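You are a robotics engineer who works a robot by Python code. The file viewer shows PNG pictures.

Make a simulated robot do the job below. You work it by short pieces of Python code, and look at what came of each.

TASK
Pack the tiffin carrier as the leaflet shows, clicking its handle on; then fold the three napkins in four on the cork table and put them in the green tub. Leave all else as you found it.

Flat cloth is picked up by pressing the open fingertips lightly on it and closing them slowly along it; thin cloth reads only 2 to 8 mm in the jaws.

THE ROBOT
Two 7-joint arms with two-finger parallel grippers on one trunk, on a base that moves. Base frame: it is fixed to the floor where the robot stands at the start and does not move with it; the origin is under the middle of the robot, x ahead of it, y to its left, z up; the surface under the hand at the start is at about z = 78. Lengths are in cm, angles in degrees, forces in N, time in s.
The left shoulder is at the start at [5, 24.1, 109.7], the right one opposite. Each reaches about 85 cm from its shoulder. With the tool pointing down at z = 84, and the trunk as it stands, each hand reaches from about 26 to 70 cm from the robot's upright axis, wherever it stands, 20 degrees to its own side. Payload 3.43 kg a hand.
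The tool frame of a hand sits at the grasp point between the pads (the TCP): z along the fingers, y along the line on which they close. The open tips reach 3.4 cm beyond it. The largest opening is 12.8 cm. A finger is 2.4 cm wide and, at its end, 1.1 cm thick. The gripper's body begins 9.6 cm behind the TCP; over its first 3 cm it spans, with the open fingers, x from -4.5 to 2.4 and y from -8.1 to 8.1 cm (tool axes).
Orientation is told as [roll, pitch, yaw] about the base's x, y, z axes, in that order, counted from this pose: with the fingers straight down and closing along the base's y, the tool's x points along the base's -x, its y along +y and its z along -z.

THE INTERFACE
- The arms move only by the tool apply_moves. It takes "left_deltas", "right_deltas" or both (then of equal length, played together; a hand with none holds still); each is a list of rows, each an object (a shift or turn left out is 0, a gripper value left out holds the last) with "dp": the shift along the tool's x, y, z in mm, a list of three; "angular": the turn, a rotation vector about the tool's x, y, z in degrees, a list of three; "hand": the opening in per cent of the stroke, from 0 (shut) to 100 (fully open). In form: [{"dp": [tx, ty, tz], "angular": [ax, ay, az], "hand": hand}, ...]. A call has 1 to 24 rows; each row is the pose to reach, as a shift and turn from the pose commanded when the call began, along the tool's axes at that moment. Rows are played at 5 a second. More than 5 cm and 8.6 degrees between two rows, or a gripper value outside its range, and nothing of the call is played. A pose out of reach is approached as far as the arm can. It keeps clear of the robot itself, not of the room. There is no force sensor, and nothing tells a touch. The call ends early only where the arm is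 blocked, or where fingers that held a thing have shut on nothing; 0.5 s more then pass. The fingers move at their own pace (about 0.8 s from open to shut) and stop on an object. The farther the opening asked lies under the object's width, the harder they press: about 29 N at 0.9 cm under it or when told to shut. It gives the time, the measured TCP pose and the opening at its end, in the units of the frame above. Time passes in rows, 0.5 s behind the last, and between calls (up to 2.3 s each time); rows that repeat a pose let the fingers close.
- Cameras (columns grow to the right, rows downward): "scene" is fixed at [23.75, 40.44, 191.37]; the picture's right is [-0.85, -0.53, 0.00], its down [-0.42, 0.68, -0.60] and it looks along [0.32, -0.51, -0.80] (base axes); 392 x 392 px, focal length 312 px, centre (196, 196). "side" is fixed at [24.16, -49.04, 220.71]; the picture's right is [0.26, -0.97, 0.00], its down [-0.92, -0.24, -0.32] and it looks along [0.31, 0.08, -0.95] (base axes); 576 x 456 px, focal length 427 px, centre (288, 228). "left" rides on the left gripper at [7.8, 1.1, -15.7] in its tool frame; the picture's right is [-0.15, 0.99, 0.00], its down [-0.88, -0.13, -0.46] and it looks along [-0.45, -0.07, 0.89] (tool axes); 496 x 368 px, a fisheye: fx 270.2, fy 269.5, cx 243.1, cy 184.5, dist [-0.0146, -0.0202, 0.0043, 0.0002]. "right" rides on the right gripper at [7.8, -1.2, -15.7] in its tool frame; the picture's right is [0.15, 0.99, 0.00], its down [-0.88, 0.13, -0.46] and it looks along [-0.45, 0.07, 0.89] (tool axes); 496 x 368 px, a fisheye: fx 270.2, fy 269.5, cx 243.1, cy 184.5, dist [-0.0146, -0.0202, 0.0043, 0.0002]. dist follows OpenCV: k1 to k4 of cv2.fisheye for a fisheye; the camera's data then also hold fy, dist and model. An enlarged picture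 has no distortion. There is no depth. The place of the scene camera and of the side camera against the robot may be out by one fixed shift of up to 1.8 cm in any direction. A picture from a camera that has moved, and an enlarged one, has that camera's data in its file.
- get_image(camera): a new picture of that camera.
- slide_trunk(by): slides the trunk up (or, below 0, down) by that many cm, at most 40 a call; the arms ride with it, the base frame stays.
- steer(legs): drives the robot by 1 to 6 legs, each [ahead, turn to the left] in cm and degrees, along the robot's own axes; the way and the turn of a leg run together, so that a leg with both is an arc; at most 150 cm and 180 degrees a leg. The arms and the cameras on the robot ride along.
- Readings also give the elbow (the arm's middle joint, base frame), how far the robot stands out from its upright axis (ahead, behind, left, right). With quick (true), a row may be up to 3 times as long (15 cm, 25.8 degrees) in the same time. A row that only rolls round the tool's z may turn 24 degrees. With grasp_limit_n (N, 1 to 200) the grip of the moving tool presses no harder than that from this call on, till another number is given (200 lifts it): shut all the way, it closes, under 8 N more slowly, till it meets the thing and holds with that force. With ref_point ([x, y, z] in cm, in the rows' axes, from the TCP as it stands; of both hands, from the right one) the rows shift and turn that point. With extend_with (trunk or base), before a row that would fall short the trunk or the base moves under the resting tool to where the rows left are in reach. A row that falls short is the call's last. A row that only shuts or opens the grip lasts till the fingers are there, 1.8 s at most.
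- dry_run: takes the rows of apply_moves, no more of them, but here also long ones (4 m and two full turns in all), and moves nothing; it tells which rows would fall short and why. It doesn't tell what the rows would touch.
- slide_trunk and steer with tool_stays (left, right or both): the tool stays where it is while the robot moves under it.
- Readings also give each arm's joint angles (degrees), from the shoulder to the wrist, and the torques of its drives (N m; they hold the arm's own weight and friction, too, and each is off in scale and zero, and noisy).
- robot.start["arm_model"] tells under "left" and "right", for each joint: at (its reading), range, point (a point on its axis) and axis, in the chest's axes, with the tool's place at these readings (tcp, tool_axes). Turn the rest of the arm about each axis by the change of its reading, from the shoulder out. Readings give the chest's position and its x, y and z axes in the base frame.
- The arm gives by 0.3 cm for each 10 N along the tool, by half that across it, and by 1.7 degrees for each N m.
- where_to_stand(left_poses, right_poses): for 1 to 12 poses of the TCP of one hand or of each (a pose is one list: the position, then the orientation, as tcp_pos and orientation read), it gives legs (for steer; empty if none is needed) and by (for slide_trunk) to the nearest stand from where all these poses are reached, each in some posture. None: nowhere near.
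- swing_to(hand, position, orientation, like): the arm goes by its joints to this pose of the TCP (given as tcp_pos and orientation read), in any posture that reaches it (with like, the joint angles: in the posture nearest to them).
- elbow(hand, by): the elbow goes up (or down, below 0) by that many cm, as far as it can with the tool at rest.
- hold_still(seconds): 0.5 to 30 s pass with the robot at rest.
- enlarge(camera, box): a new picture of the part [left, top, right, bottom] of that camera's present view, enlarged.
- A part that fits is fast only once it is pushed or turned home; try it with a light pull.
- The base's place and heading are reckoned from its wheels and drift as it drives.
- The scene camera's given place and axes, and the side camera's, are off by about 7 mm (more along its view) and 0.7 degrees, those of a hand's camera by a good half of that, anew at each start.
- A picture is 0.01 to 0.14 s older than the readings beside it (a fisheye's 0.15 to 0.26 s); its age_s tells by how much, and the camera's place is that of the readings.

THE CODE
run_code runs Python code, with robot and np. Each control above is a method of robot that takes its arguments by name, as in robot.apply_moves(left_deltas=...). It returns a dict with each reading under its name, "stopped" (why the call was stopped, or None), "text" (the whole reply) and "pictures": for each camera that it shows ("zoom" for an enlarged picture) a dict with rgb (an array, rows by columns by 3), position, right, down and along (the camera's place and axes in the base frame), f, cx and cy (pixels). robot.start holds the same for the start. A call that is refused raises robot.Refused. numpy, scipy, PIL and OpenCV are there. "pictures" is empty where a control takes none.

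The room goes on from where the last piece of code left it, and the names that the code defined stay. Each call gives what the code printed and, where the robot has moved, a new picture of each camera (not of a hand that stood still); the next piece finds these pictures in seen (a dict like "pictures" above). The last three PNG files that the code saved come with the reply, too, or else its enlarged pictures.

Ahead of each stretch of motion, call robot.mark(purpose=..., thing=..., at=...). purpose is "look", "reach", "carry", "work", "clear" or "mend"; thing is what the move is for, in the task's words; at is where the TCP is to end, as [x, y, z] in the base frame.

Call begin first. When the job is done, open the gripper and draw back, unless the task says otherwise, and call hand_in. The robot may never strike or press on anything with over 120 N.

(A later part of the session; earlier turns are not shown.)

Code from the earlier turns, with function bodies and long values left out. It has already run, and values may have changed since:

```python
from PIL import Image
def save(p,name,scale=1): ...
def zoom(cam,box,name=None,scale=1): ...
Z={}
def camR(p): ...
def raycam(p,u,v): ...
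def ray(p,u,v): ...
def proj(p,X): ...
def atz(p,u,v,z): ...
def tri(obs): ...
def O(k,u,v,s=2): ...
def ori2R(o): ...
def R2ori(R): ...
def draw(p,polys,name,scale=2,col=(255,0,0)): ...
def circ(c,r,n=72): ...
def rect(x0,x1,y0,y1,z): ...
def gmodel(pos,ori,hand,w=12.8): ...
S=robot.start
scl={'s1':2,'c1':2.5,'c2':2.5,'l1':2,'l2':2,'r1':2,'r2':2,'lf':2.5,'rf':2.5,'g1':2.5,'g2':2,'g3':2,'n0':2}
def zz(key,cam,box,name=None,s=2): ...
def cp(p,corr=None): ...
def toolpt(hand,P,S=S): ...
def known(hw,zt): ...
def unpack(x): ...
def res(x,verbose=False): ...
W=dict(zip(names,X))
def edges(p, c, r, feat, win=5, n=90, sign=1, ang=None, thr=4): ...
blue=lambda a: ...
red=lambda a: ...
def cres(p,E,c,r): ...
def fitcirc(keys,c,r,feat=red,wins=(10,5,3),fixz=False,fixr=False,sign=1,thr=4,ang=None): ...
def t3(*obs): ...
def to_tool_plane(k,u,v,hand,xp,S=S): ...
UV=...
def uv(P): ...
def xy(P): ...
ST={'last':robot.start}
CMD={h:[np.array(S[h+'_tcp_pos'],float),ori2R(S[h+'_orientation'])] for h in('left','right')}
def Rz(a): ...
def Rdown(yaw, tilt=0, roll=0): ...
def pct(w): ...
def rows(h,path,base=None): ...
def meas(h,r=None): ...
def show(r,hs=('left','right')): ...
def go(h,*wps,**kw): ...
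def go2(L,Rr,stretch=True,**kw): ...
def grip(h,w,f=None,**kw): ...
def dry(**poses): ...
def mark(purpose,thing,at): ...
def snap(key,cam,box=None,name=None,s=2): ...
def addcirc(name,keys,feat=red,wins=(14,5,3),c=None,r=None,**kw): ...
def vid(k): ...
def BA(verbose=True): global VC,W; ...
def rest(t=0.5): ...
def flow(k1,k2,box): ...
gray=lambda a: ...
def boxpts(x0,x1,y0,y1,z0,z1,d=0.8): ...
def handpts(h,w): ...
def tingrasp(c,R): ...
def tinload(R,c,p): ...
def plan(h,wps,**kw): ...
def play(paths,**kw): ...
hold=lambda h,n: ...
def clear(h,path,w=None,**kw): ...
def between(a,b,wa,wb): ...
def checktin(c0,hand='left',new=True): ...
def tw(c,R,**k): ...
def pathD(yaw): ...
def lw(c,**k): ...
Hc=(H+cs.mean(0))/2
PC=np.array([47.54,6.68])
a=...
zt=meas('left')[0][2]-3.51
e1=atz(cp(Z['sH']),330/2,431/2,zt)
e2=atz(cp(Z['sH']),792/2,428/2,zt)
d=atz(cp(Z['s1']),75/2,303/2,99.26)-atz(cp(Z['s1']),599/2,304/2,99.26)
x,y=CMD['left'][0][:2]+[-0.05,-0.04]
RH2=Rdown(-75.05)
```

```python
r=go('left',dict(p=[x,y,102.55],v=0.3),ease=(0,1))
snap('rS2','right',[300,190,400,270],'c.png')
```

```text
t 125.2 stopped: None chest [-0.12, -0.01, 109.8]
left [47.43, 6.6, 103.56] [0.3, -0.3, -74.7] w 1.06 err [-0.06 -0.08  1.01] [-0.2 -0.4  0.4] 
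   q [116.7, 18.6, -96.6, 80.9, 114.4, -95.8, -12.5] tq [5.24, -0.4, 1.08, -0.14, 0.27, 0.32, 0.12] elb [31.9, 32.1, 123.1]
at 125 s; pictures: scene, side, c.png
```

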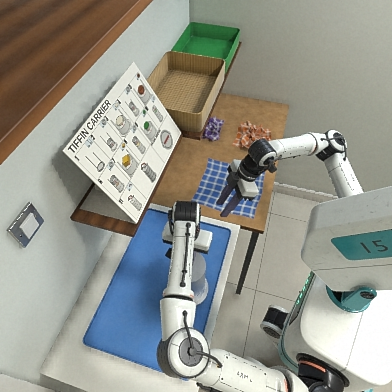

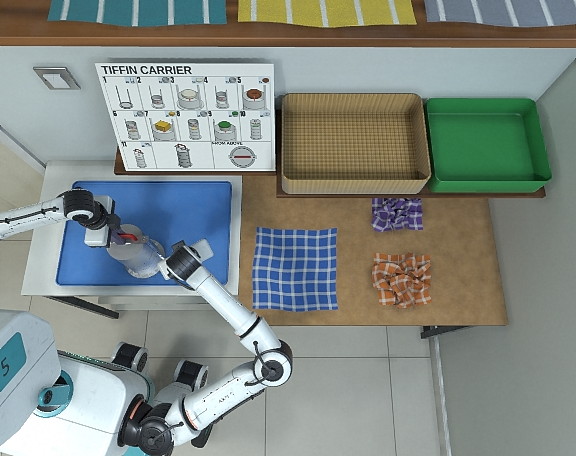

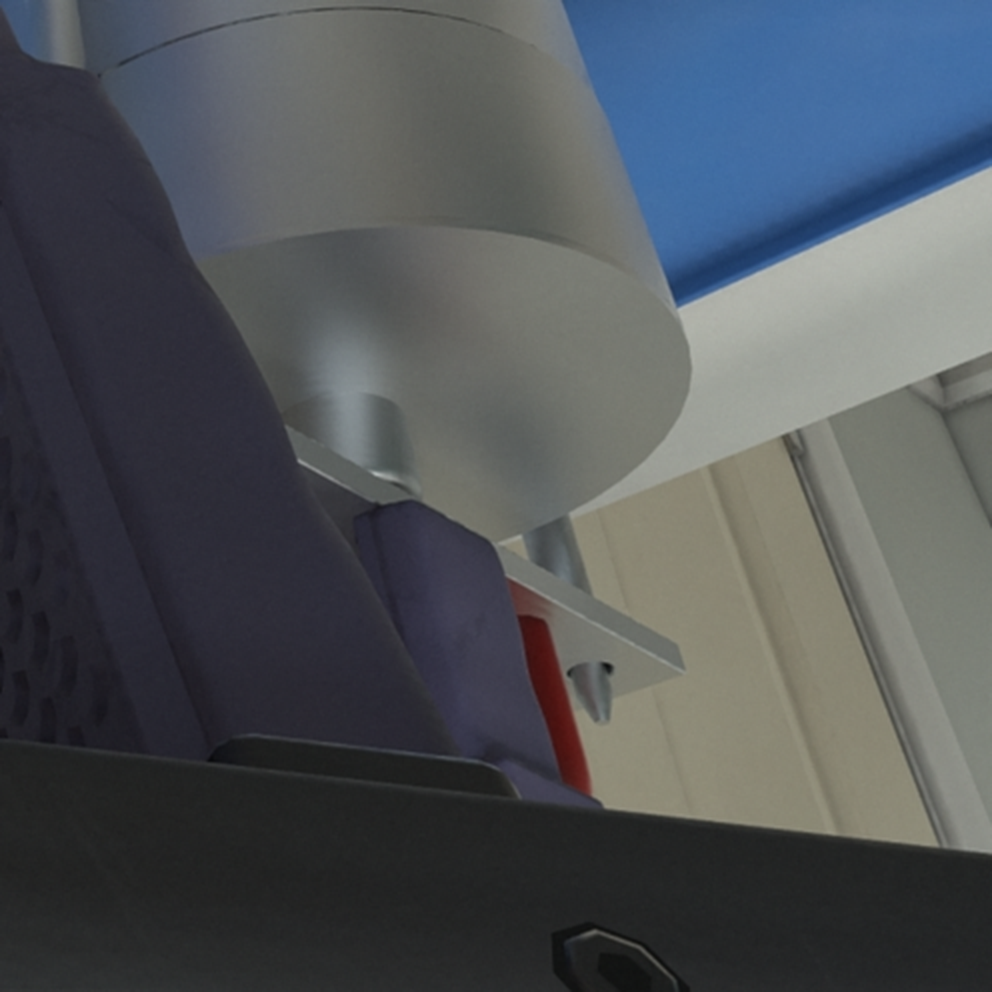

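```python
r=go('left',dict(p=[x+0.05,y+0.04,101.8],v=0.25),ease=(0,1))
snap('rS3','right',[300,190,400,270],'c.png')
```

```text
t 126.5 stopped: None chest [-0.2, -0.02, 109.79]
left [47.44, 6.65, 103.46] [0.4, -0.4, -74.7] w 1.06 err [-0.1  -0.07  1.66] [-0.3 -0.5  0.4] 
   q [116.4, 18.8, -96.5, 81.0, 114.1, -95.7, -12.6] tq [-0.22, -1.11, -2.93, 1.15, 0.09, 0.07, 0.1] elb [32.0, 32.2, 122.9]
at 127 s; pictures: scene, side, c.png
```

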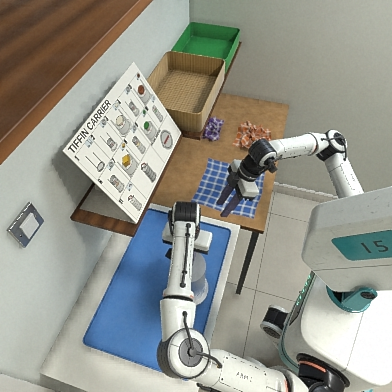

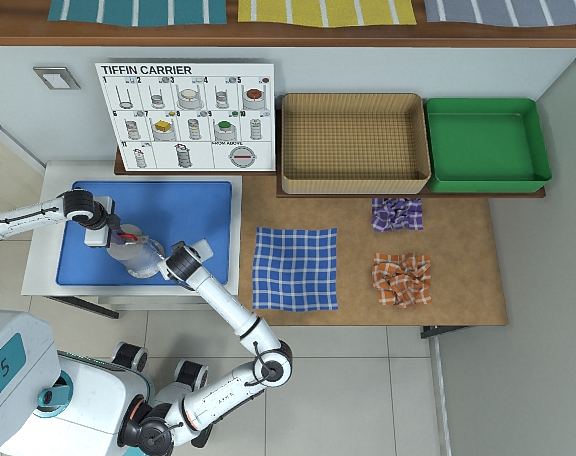

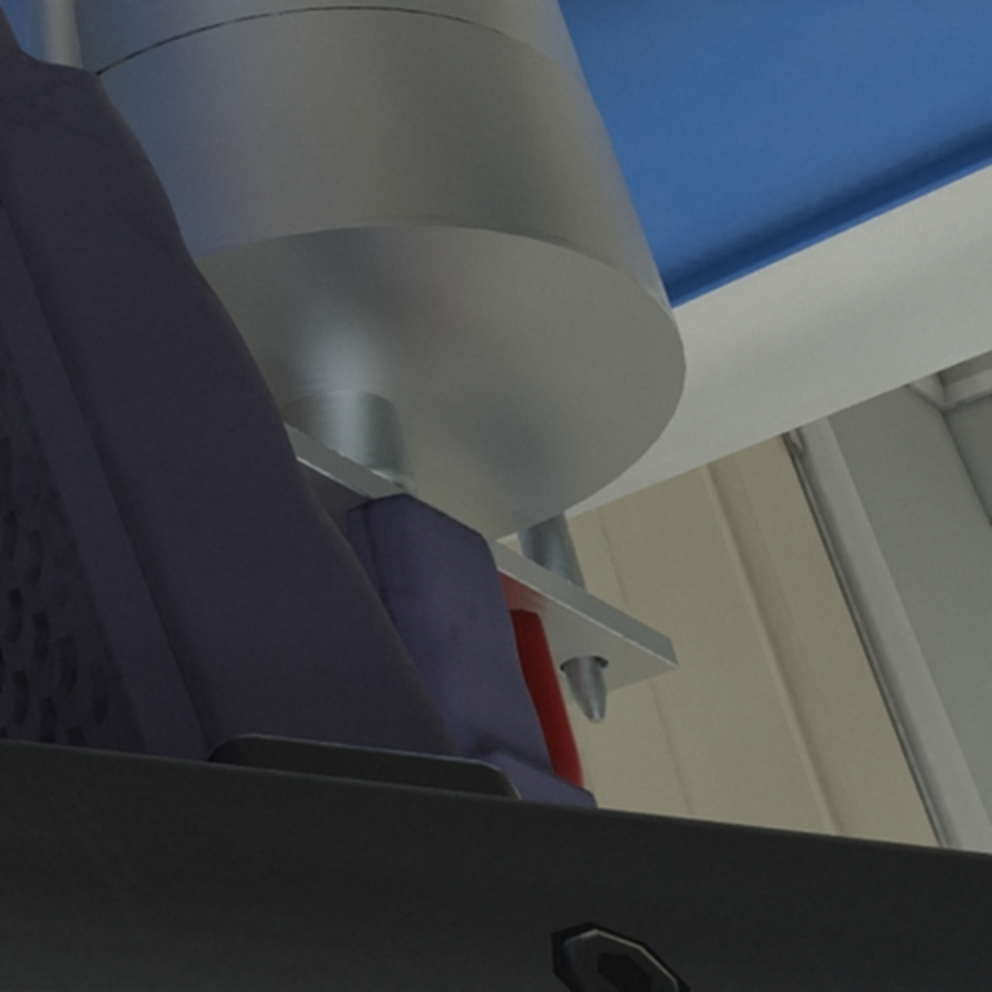

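```python
p=cp(Z['rS3']); P=W['tipL']
q=proj(p,np.array([P,P-[0,0,1],W['shL']]))*2; print(q,np.linalg.norm(q[0]-q[1]))
snap('rz','right',[345,215,385,255],'a.png',2); snap('sz','side',[115,220,165,255],'b.png',2)
# earlier picture: pin and shoulder with the plate above them
print(tri([(cp(Z['rK4']),80/2,634/2),(cp(Z['s1']),578/2,285/2),(cp(Z['c5']),480/2.5,107/2.5)]),tri([(cp(Z['rK4']),107/2,557/2),(cp(Z['s1']),599/2,304/2),(cp(Z['c5']),480/2.5,141/2.5)]))
```

```text
[[600.68 717.41]
 [585.34 663.88]
 [571.33 625.75]] 55.68055967394884
(array([ 49.16,   0.6 , 101.  ]), array([0.11, 0.08, 0.06])) (array([49.18,  0.63, 99.34]), array([0.09, 0.07, 0.03]))
at 127 s; pictures: a.png, b.png
```

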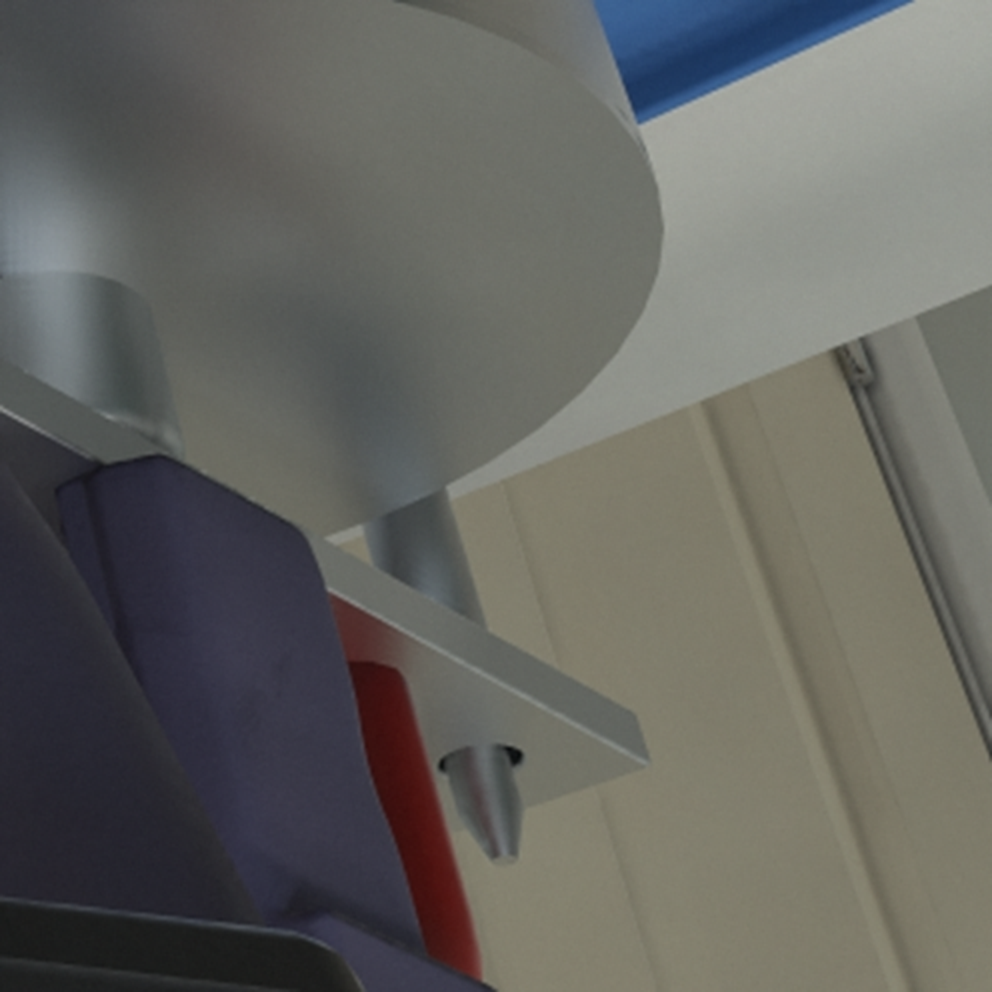

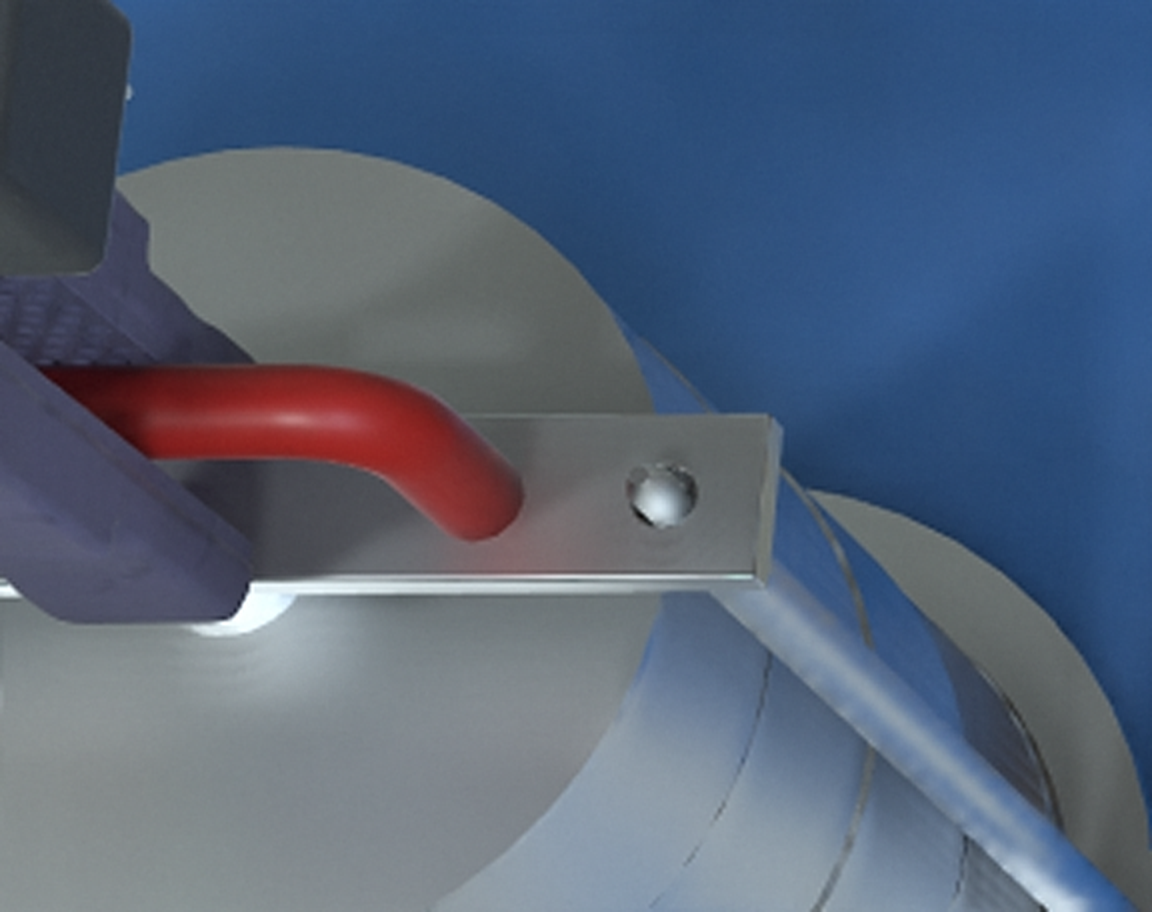

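```python
r=go('left',dict(p=[x+0.12,y+0.06,101.05],v=0.25),ease=(0,1))
snap('rz2','right',[345,215,385,255],'a.png',2)
```

```text
t 127.6 stopped: None chest [-0.29, -0.02, 109.8]
left [47.45, 6.64, 103.45] [0.4, -0.4, -74.7] w 1.06 err [-0.16 -0.1   2.4 ] [-0.3 -0.5  0.4] 
   q [116.2, 18.7, -96.4, 80.8, 114.0, -95.8, -12.7] tq [-5.52, -2.8, -6.28, 1.61, -0.24, 0.76, 0.0] elb [32.0, 32.2, 122.8]
at 128 s; pictures: scene, side, a.png
```

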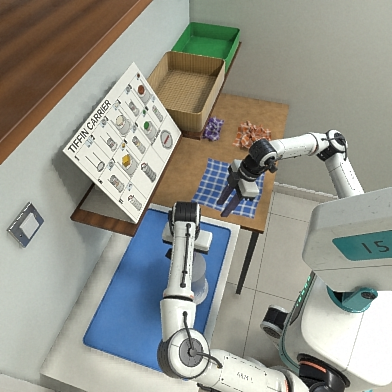

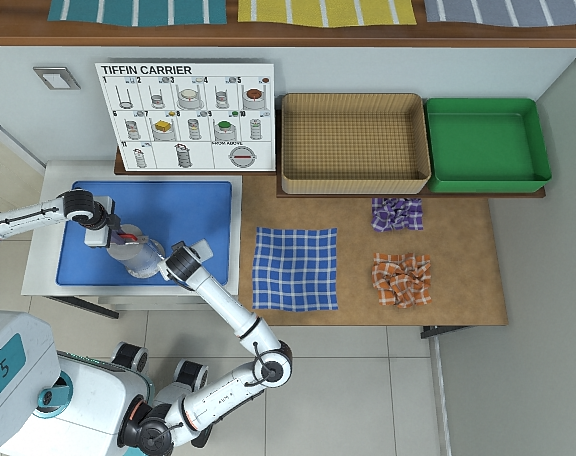

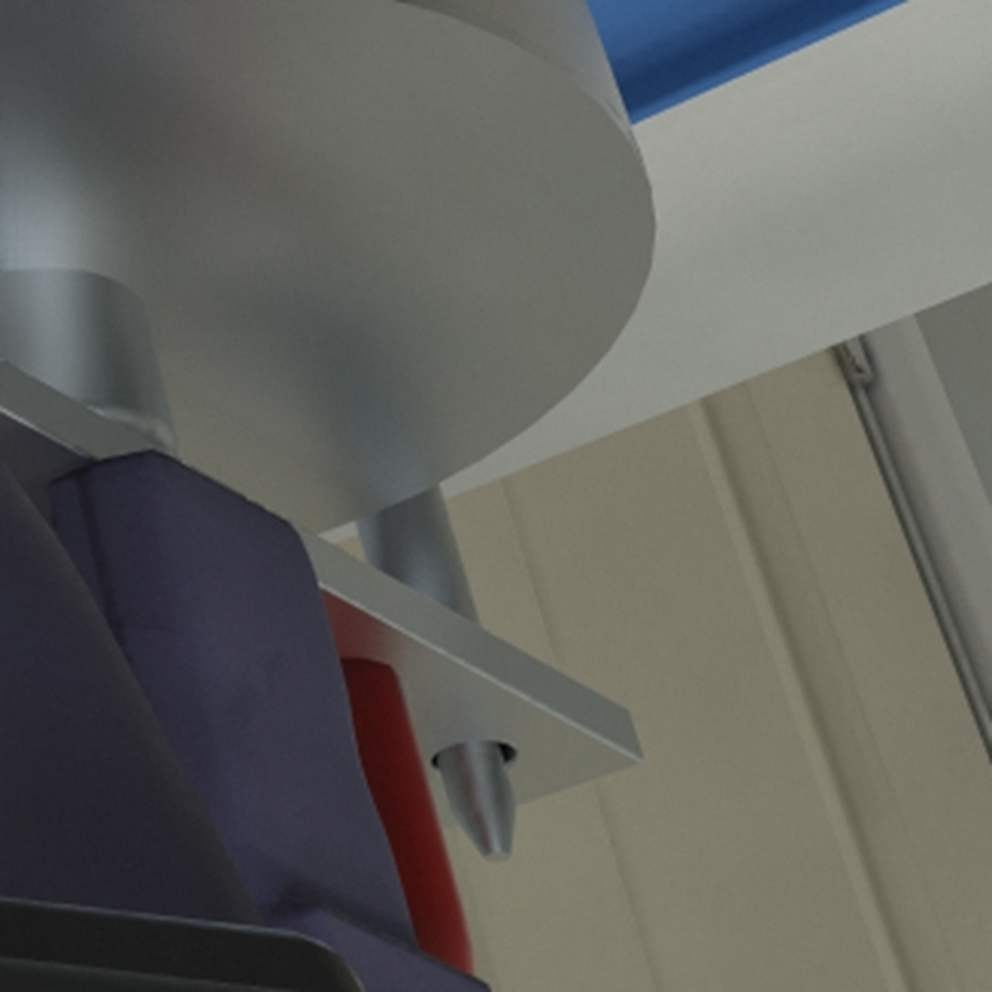

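```python
def zon(k,u,v,xy_):
    o,d=ray(cp(Z[k]),u/scl[k],v/scl[k]); t=(np.array(xy_)-o[:2])@d[:2]/(d[:2]@d[:2]); return (o+t*d)[2]
L=[45.86,12.77];Rr=[49.18,0.6]
print('pin L',zon('rK4',860,756,L),zon('rK4',846,679,L),'pin R',zon('rK4',80,634,Rr),zon('rK4',107,557,Rr))
print('now tip',zon('rz2',499,857,L),'hole',zon('rz2',474,757,L))
c=np.array(L)+1.2*UV[1,:2]-1.07*UV[0,:2]
print('plate',zon('rz2',643,759,c),zon('rz2',628,708,c))
snap('rq','right',[300,190,400,270]);
im=Image.fromarray(Z['rK4']['rgb']).crop((390,310,470,390)).resize((800,800),Image.BICUBIC); im.save('a.png')
im=Image.fromarray(Z['rK4']['rgb']).crop((10,250,90,330)).resize((800,800),Image.BICUBIC); im.save('b.png')
```

```text
pin L 101.04551083464884 99.46005420652838 pin R 100.99395198460701 99.36832933333359
now tip 101.0254662016681 hole 99.98410163361582
plate 99.96757055830662 99.42295836391006
at 128 s; pictures: a.png, b.png
```

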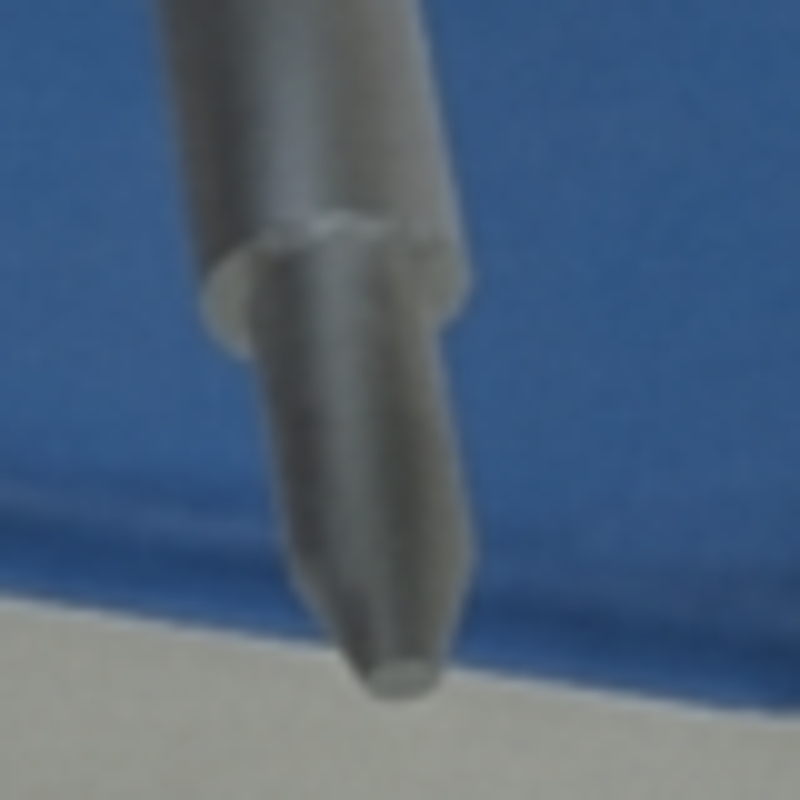

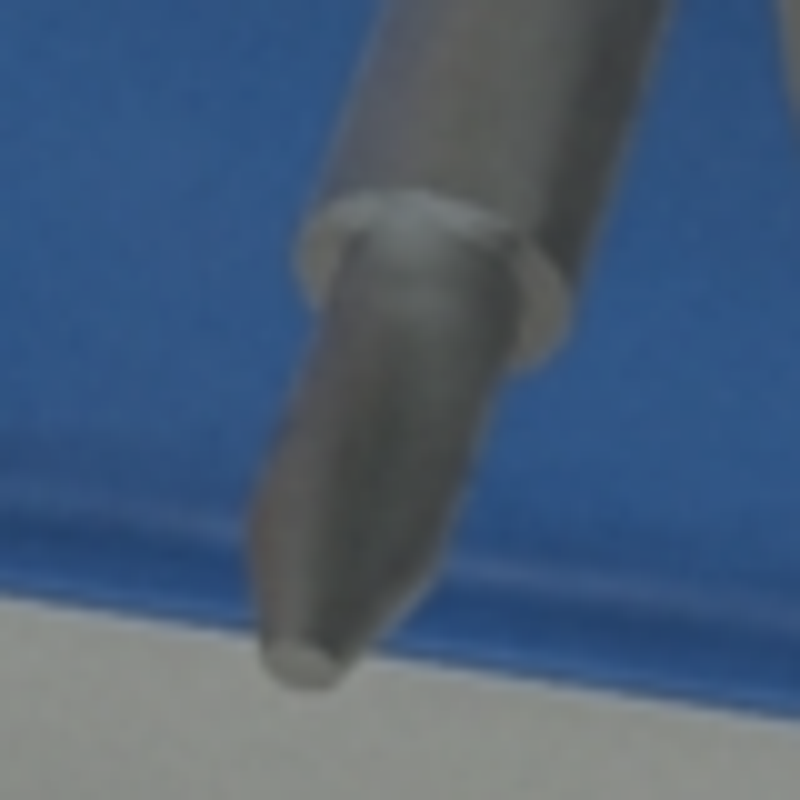

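```python
r=go('left',dict(p=[47.49,6.67,103.45],v=0.8),dict(p=[47.49,6.67,103.78],v=0.2),ease=(1,1))
snap('rz3','right',[345,215,385,255],'a.png',2); snap('sz2','side',[100,215,195,290],'b.png',2)
```

```text
t 129.5 stopped: None chest [0.06, 0.01, 109.77]
left [47.5, 6.67, 103.51] [0.0, -0.1, -74.7] w 1.06 err [ 0.01 -0.   -0.27] [-0.1 -0.   0.3] 
   q [116.2, 18.7, -95.8, 80.9, 114.0, -96.6, -12.4] tq [17.89, 1.42, 8.75, -4.0, 0.07, -0.23, 0.09] elb [32.0, 32.1, 122.8]
at 129 s; pictures: scene, right, side, a.png, b.png
```

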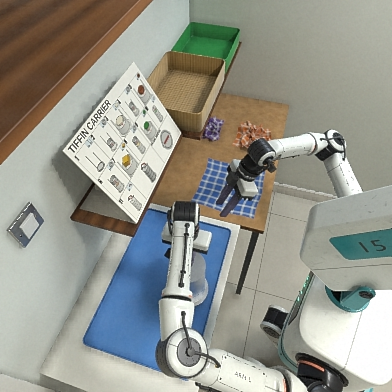

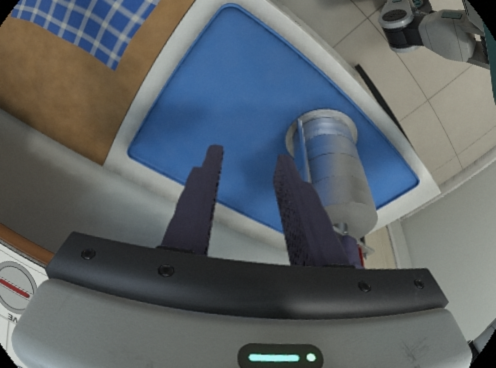

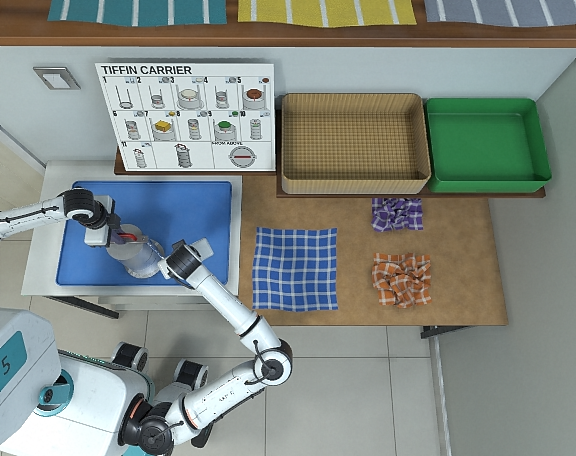

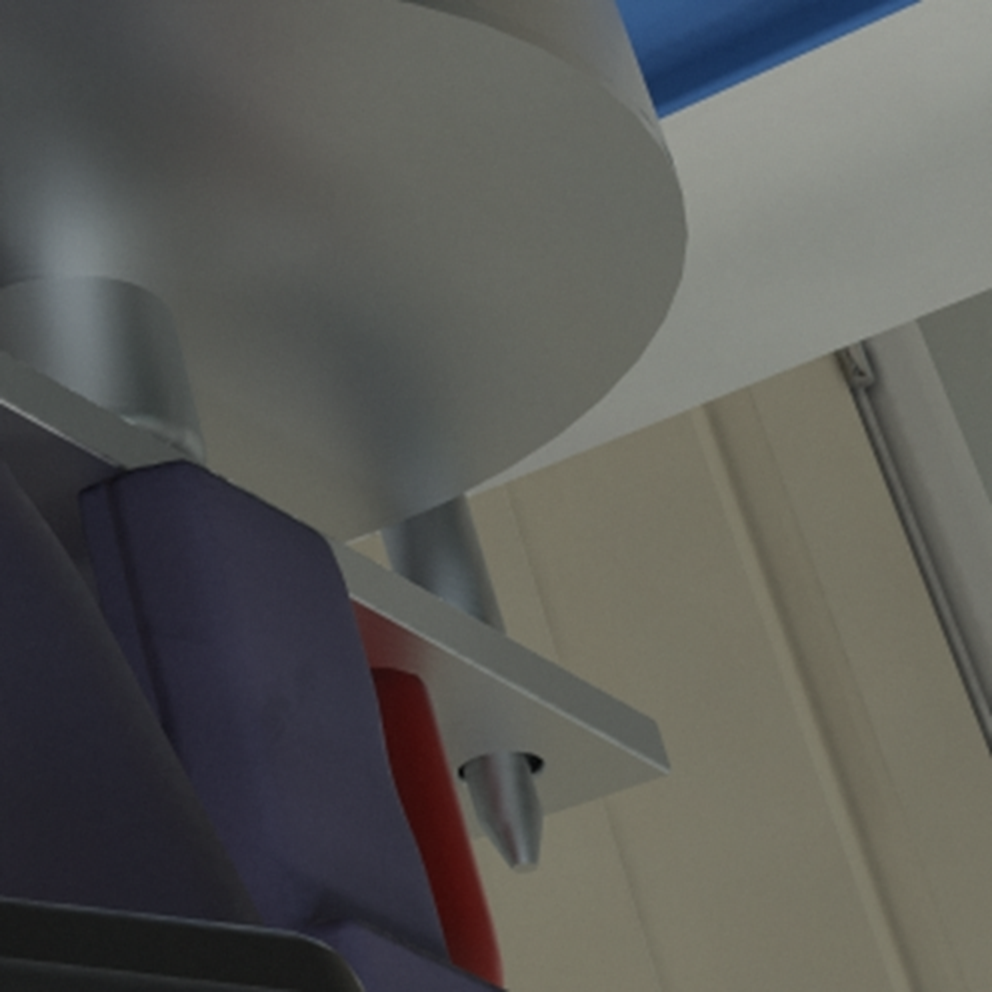

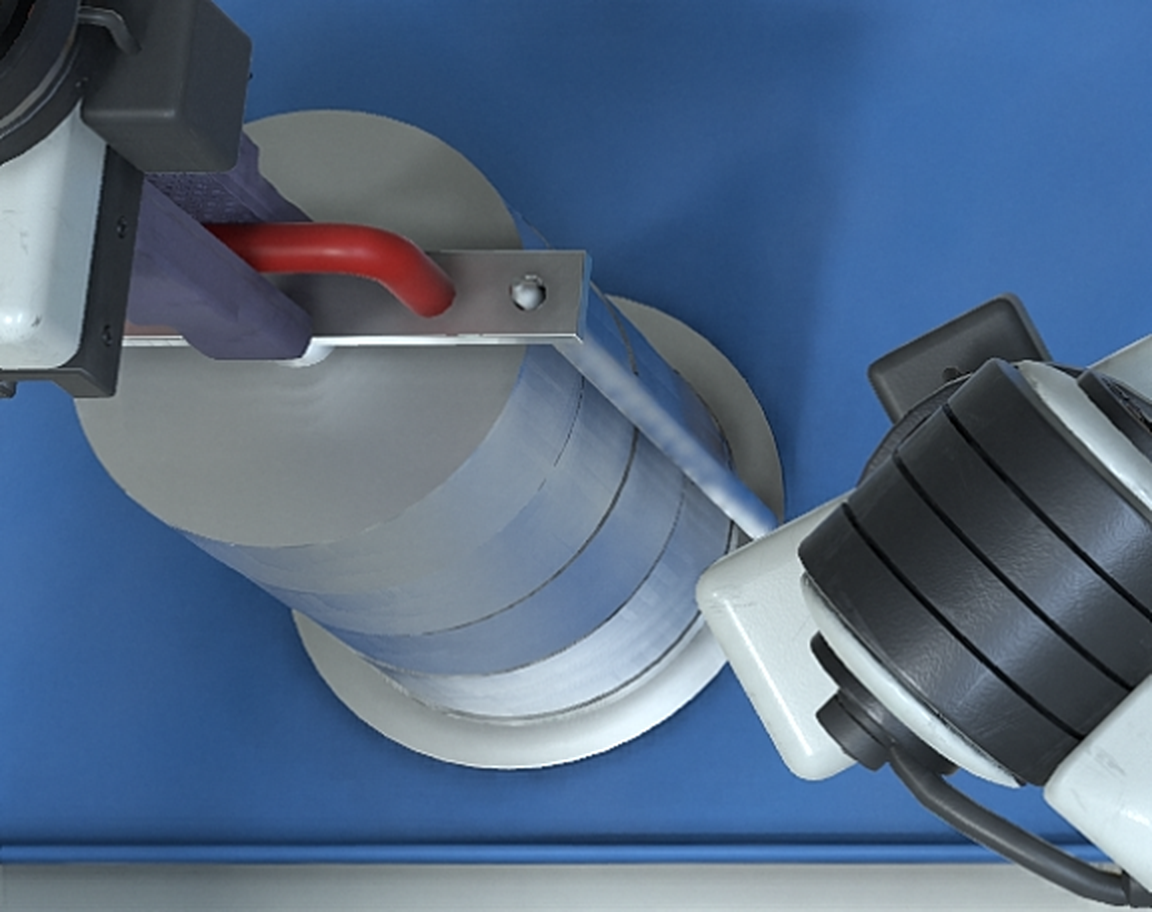

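```python
mark('clear','handle',[45,12,112])
go('left',dict(p=[47.49,6.67,103.52],t=1),ease=(0,0),quiet=True)
grip('left',5,quiet=True)
snap('cT','scene',[160,10,300,150],'a.png',2.5)
snap('sT','side',[410,85,570,215],'b.png',2)
snap('sN','side',[345,190,465,315],'c.png',2)
```

```text
at 131 s; pictures: scene, left, side, a.png, b.png, c.png
```

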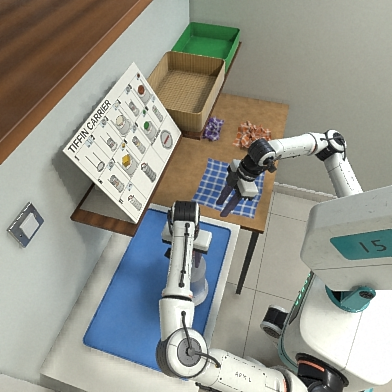

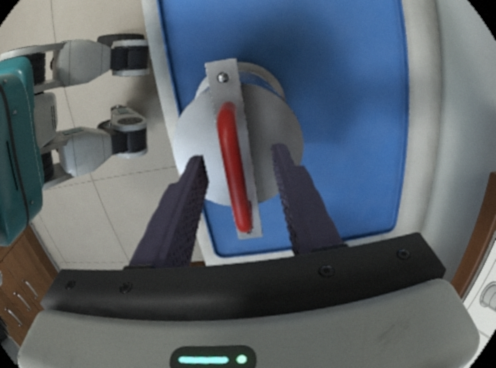

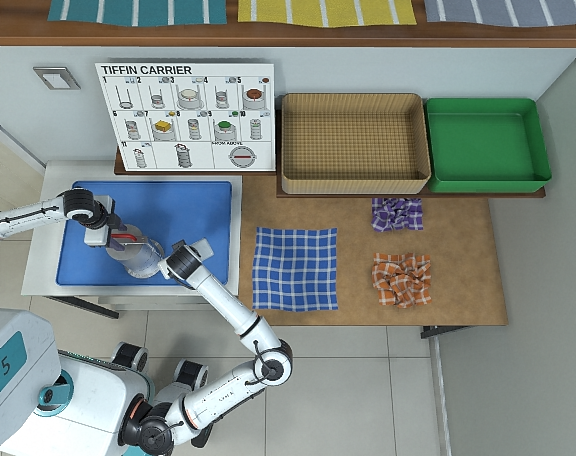

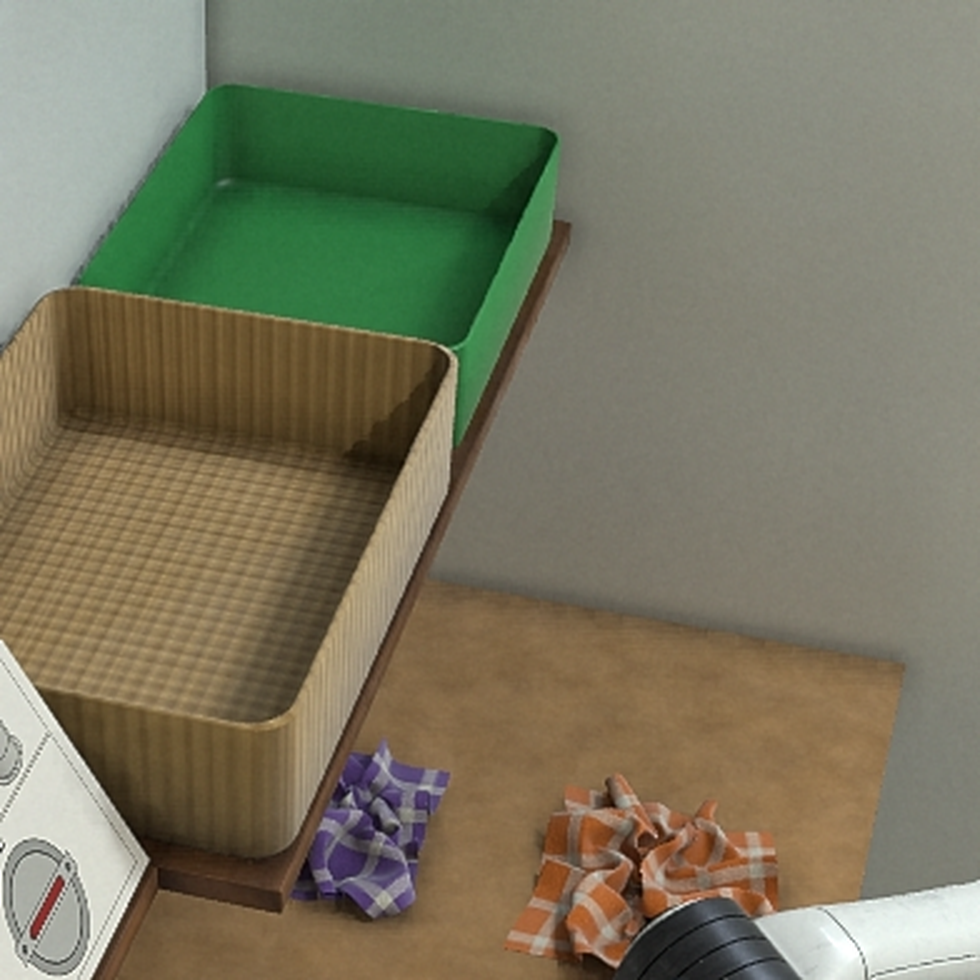

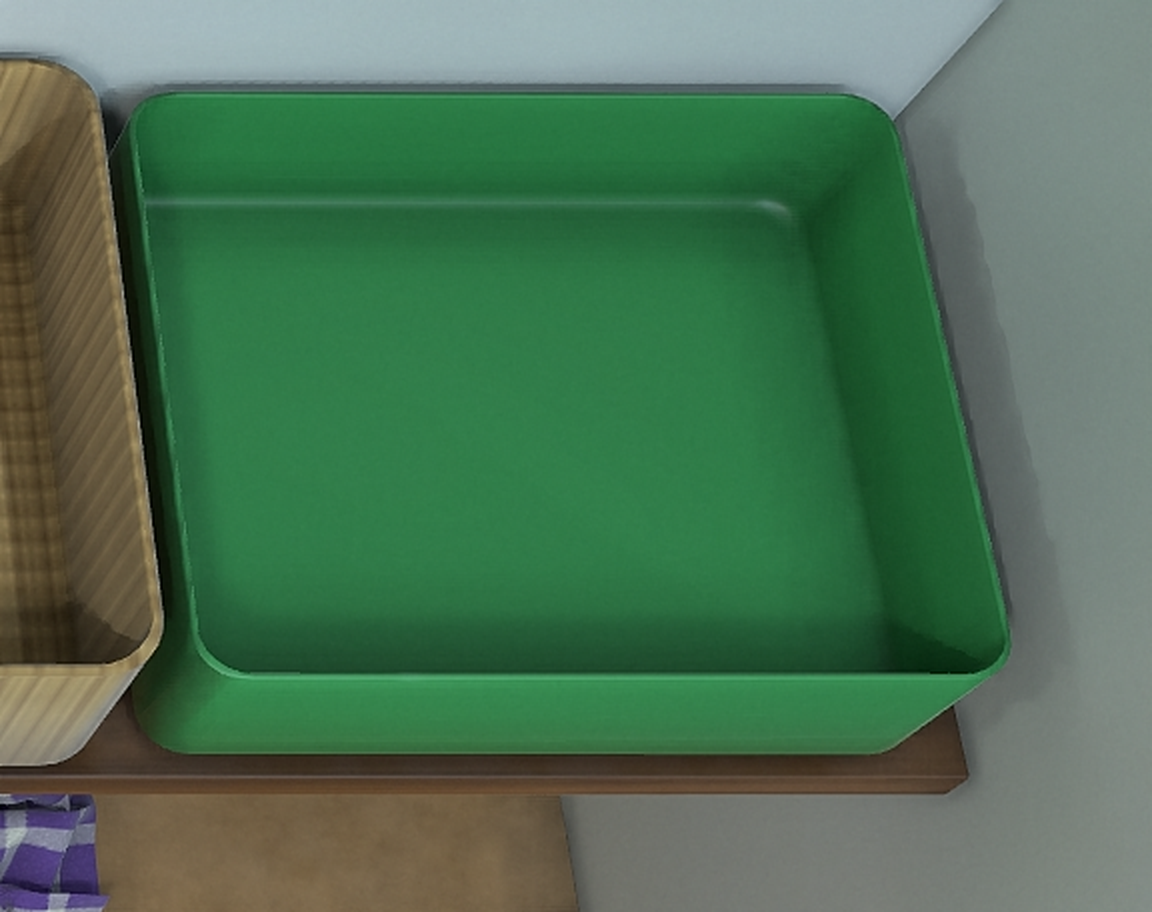

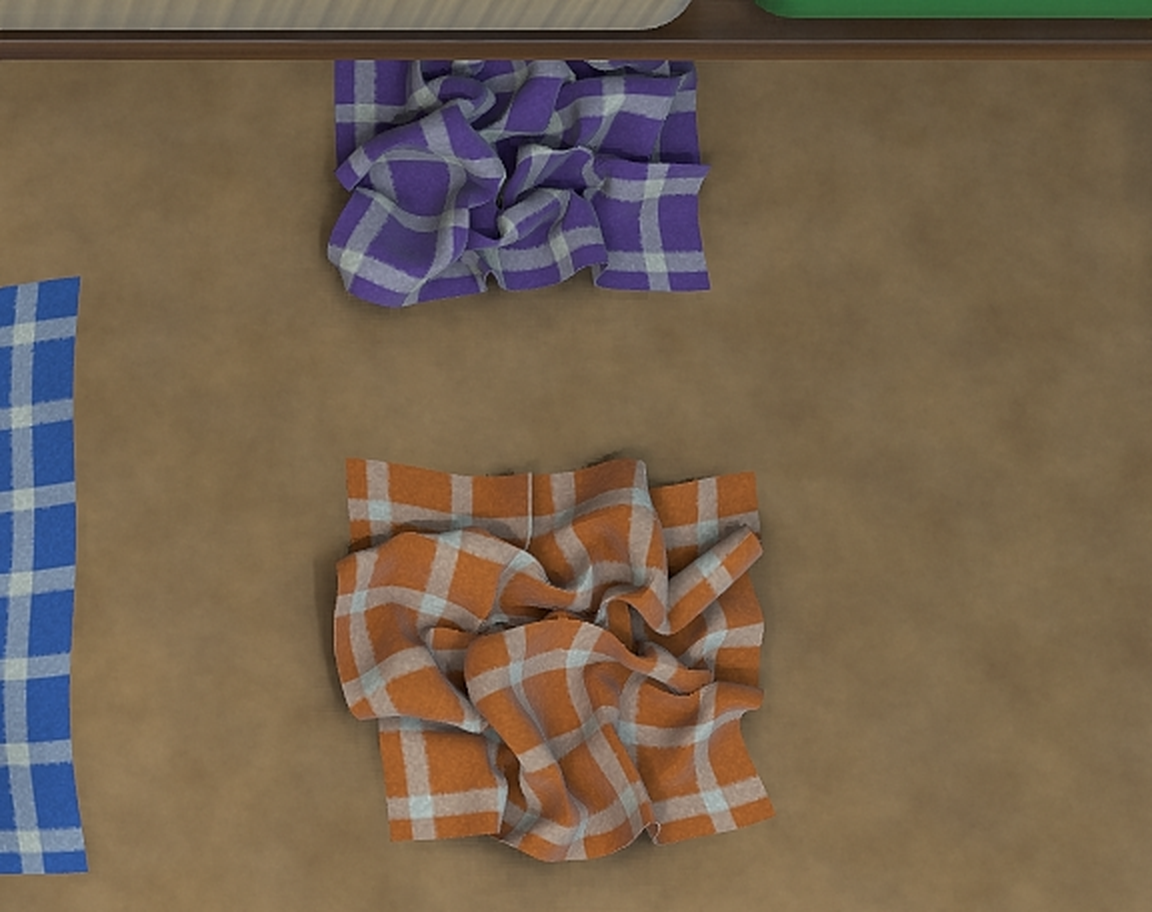

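```python
def T(name,*obs):
    P,e=t3(*obs); print(name,'uv',uv(P),'err',e); return P
T('shelf2 R top',('cT',571,224),('sT',968,775)); T('shelf2 L top',('cT',281,891),('n0',148,404)); T('shelf2 L bot',('cT',282,911),('n0',149,413))
T('tub FR',('cT',556,130),('sT',1001,665)); T('tub BR',('cT',219,87),('sT',882,104)); T('tub FL',('cT',462,345),('sT',212,664))
T('tub floor BR',('cT',224,184),('sT',785,212))
T('bask FL',('cT',286,722),('n0',177,343));T('bask FR',('cT',453,352),('n0',689,343))
T('table FR',('cT',905,665),('n0',969,862))
T('pur NR',('cT',451,771),('sN',710,291)); T('or FL',('cT',504,950),('sN',346,459),('r3',420,1094)); T('or FR',('cT',567,785),('sN',755,472)); T('or NR',('cT',773,833),('sN',775,818))
for n in('bFL','bNL','bNR','bFR','oFL','oNL','cork','wt'): print(n,uv(W[n]))
p=cp(dict(S['pictures']['side'],cam='side'))
for nm,(u,v) in dict(wallfoot1=(445,455),wallfoot2=(433,340),skirt=(437,455),legR=(424,338),).items(): print(nm,uv(atz(p,u,v,0)))
print('upper shelf edge',[uv(atz(p,288,44,z)) for z in(130,140,150,160)])
p=cp(dict(S['pictures']['scene'],cam='scene')); print([uv(atz(p,0,165,z)) for z in(130,140,150,160)]); print('leg',uv(atz(p,240,293,0)))
print(ST['last']['text'])
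```

```text
shelf2 R top uv [  57.57 -125.58  109.59] err [0.05 0.05]
shelf2 L top uv [ 57.34 -50.88 109.78] err [0.01 0.01]
shelf2 L bot uv [ 57.26 -50.93 108.29] err [0.02 0.02]
tub FR uv [  58.79 -122.59  117.35] err [0.07 0.07]
tub BR uv [  83.65 -123.02  116.93] err [0.02 0.02]
tub FL uv [ 58.39 -92.95 117.7 ] err [0.08 0.08]
tub floor BR uv [  83.14 -122.49  110.29] err [0.05 0.05]
bask FL uv [ 57.94 -53.13 119.14] err [0.15 0.15]
bask FR uv [ 58.39 -90.38 118.63] err [0.07 0.07]
table FR uv [  25.93 -125.54   77.79] err [0.04 0.04]
pur NR uv [  58.2  -101.17   78.2 ] err [0.06 0.06]
or FL uv [ 49.84 -83.27  78.02] err [0.15 0.04 0.11]
or FR uv [  49.26 -102.39   78.04] err [0.01 0.01]
or NR uv [  33.08 -101.57   77.98] err [0.06 0.06]
bFL [ 59.06 -43.24  78.11]
bNL [ 30.86 -42.58  78.02]
bNR [ 30.71 -70.52  78.18]
bFR [ 58.81 -71.13  78.07]
oFL [ 49.85 -83.41  77.97]
oNL [ 32.12 -84.21  78.  ]
cork [ 25.51 -37.99  77.65]
wt [ 35.57 -37.61  77.91]
wallfoot1 [ -24.04 -126.5     0.  ]
wallfoot2 [  27.03 -126.62    0.  ]
skirt [ -24.04 -122.83    0.  ]
legR [  27.99 -122.24    0.  ]
upper shelf edge [array([ 90.89, -53.85, 130.  ]), array([ 81.77, -53.8 , 140.  ]), array([ 72.66, -53.75, 150.  ]), array([ 63.55, -53.71, 160.  ])]
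[array([ 97.86,  -4.33, 130.  ]), array([ 86.94,   2.  , 140.  ]), array([ 76.03,   8.32, 150.  ]), array([ 65.11,  14.65, 160.  ])]
leg [ 27.44 -39.46   0.  ]
clock: 130.9
left_tcp_pos: [47.49, 6.71, 103.55]
left_orientation: [0.1, -0.1, -75.0]
left_width: 4.98
left_joint angles: [116.1, 18.7, -95.7, 80.8, 113.9, -96.6, -12.8]
left_joint torques: [13.63, 0.43, 6.41, -2.86, 0.0, -0.11, 0.03]
left_elbow: [32.0, 32.2, 122.8]
right_tcp_pos: [46.93, -15.04, 105.98]
right_orientation: [0.2, -22.2, 44.6]
right_width: 3.99
right_joint angles: [110.6, 47.4, -82.0, 105.7, -76.0, 86.7, -163.0]
right_joint torques: [11.97, -1.58, 6.32, -2.26, -0.26, -0.4, -0.01]
right_elbow: [25.9, -45.6, 117.9]
left joints allow a turn about the tool's z of: [160.0, -210.0]
trunk travel left (down, up): [-26.9, 13.2]
robot x, y, heading: [-0.08, 0.08, 0.3]
stands out: [54.0, 28.0, 39.0, 52.0]
chest position: [0.0, 0.0, 109.78]
chest axes: [[1.0, 0.0, 0.0], [0.0, 1.0, 0.0], [0.0, 0.0, 1.0]]
at 131 s; pictures: none, as the robot has not moved
```

```python
snap('sB','side',[0,270,240,456],'a.png',2); snap('cB','scene',[222,200,392,392],'b.png',2.5)
p=cp(Z['sB'])
polys=[xy([[u,v,0] for v in(-130,60)]) for u in(-20,0,20,40)]+[xy([[u,v,0] for u in(-40,40)]) for v in(-40,-20,0,20)]
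draw(p,polys,'a.png',2); draw(cp(Z['cB']),polys,'b.png',2.5)
im=robot.get_image(camera='left')['pictures']['left']; snap('lB_','left',[0,10,190,200],'c.png',2)
```

```text
at 131 s; pictures: a.png, b.png, c.png
```

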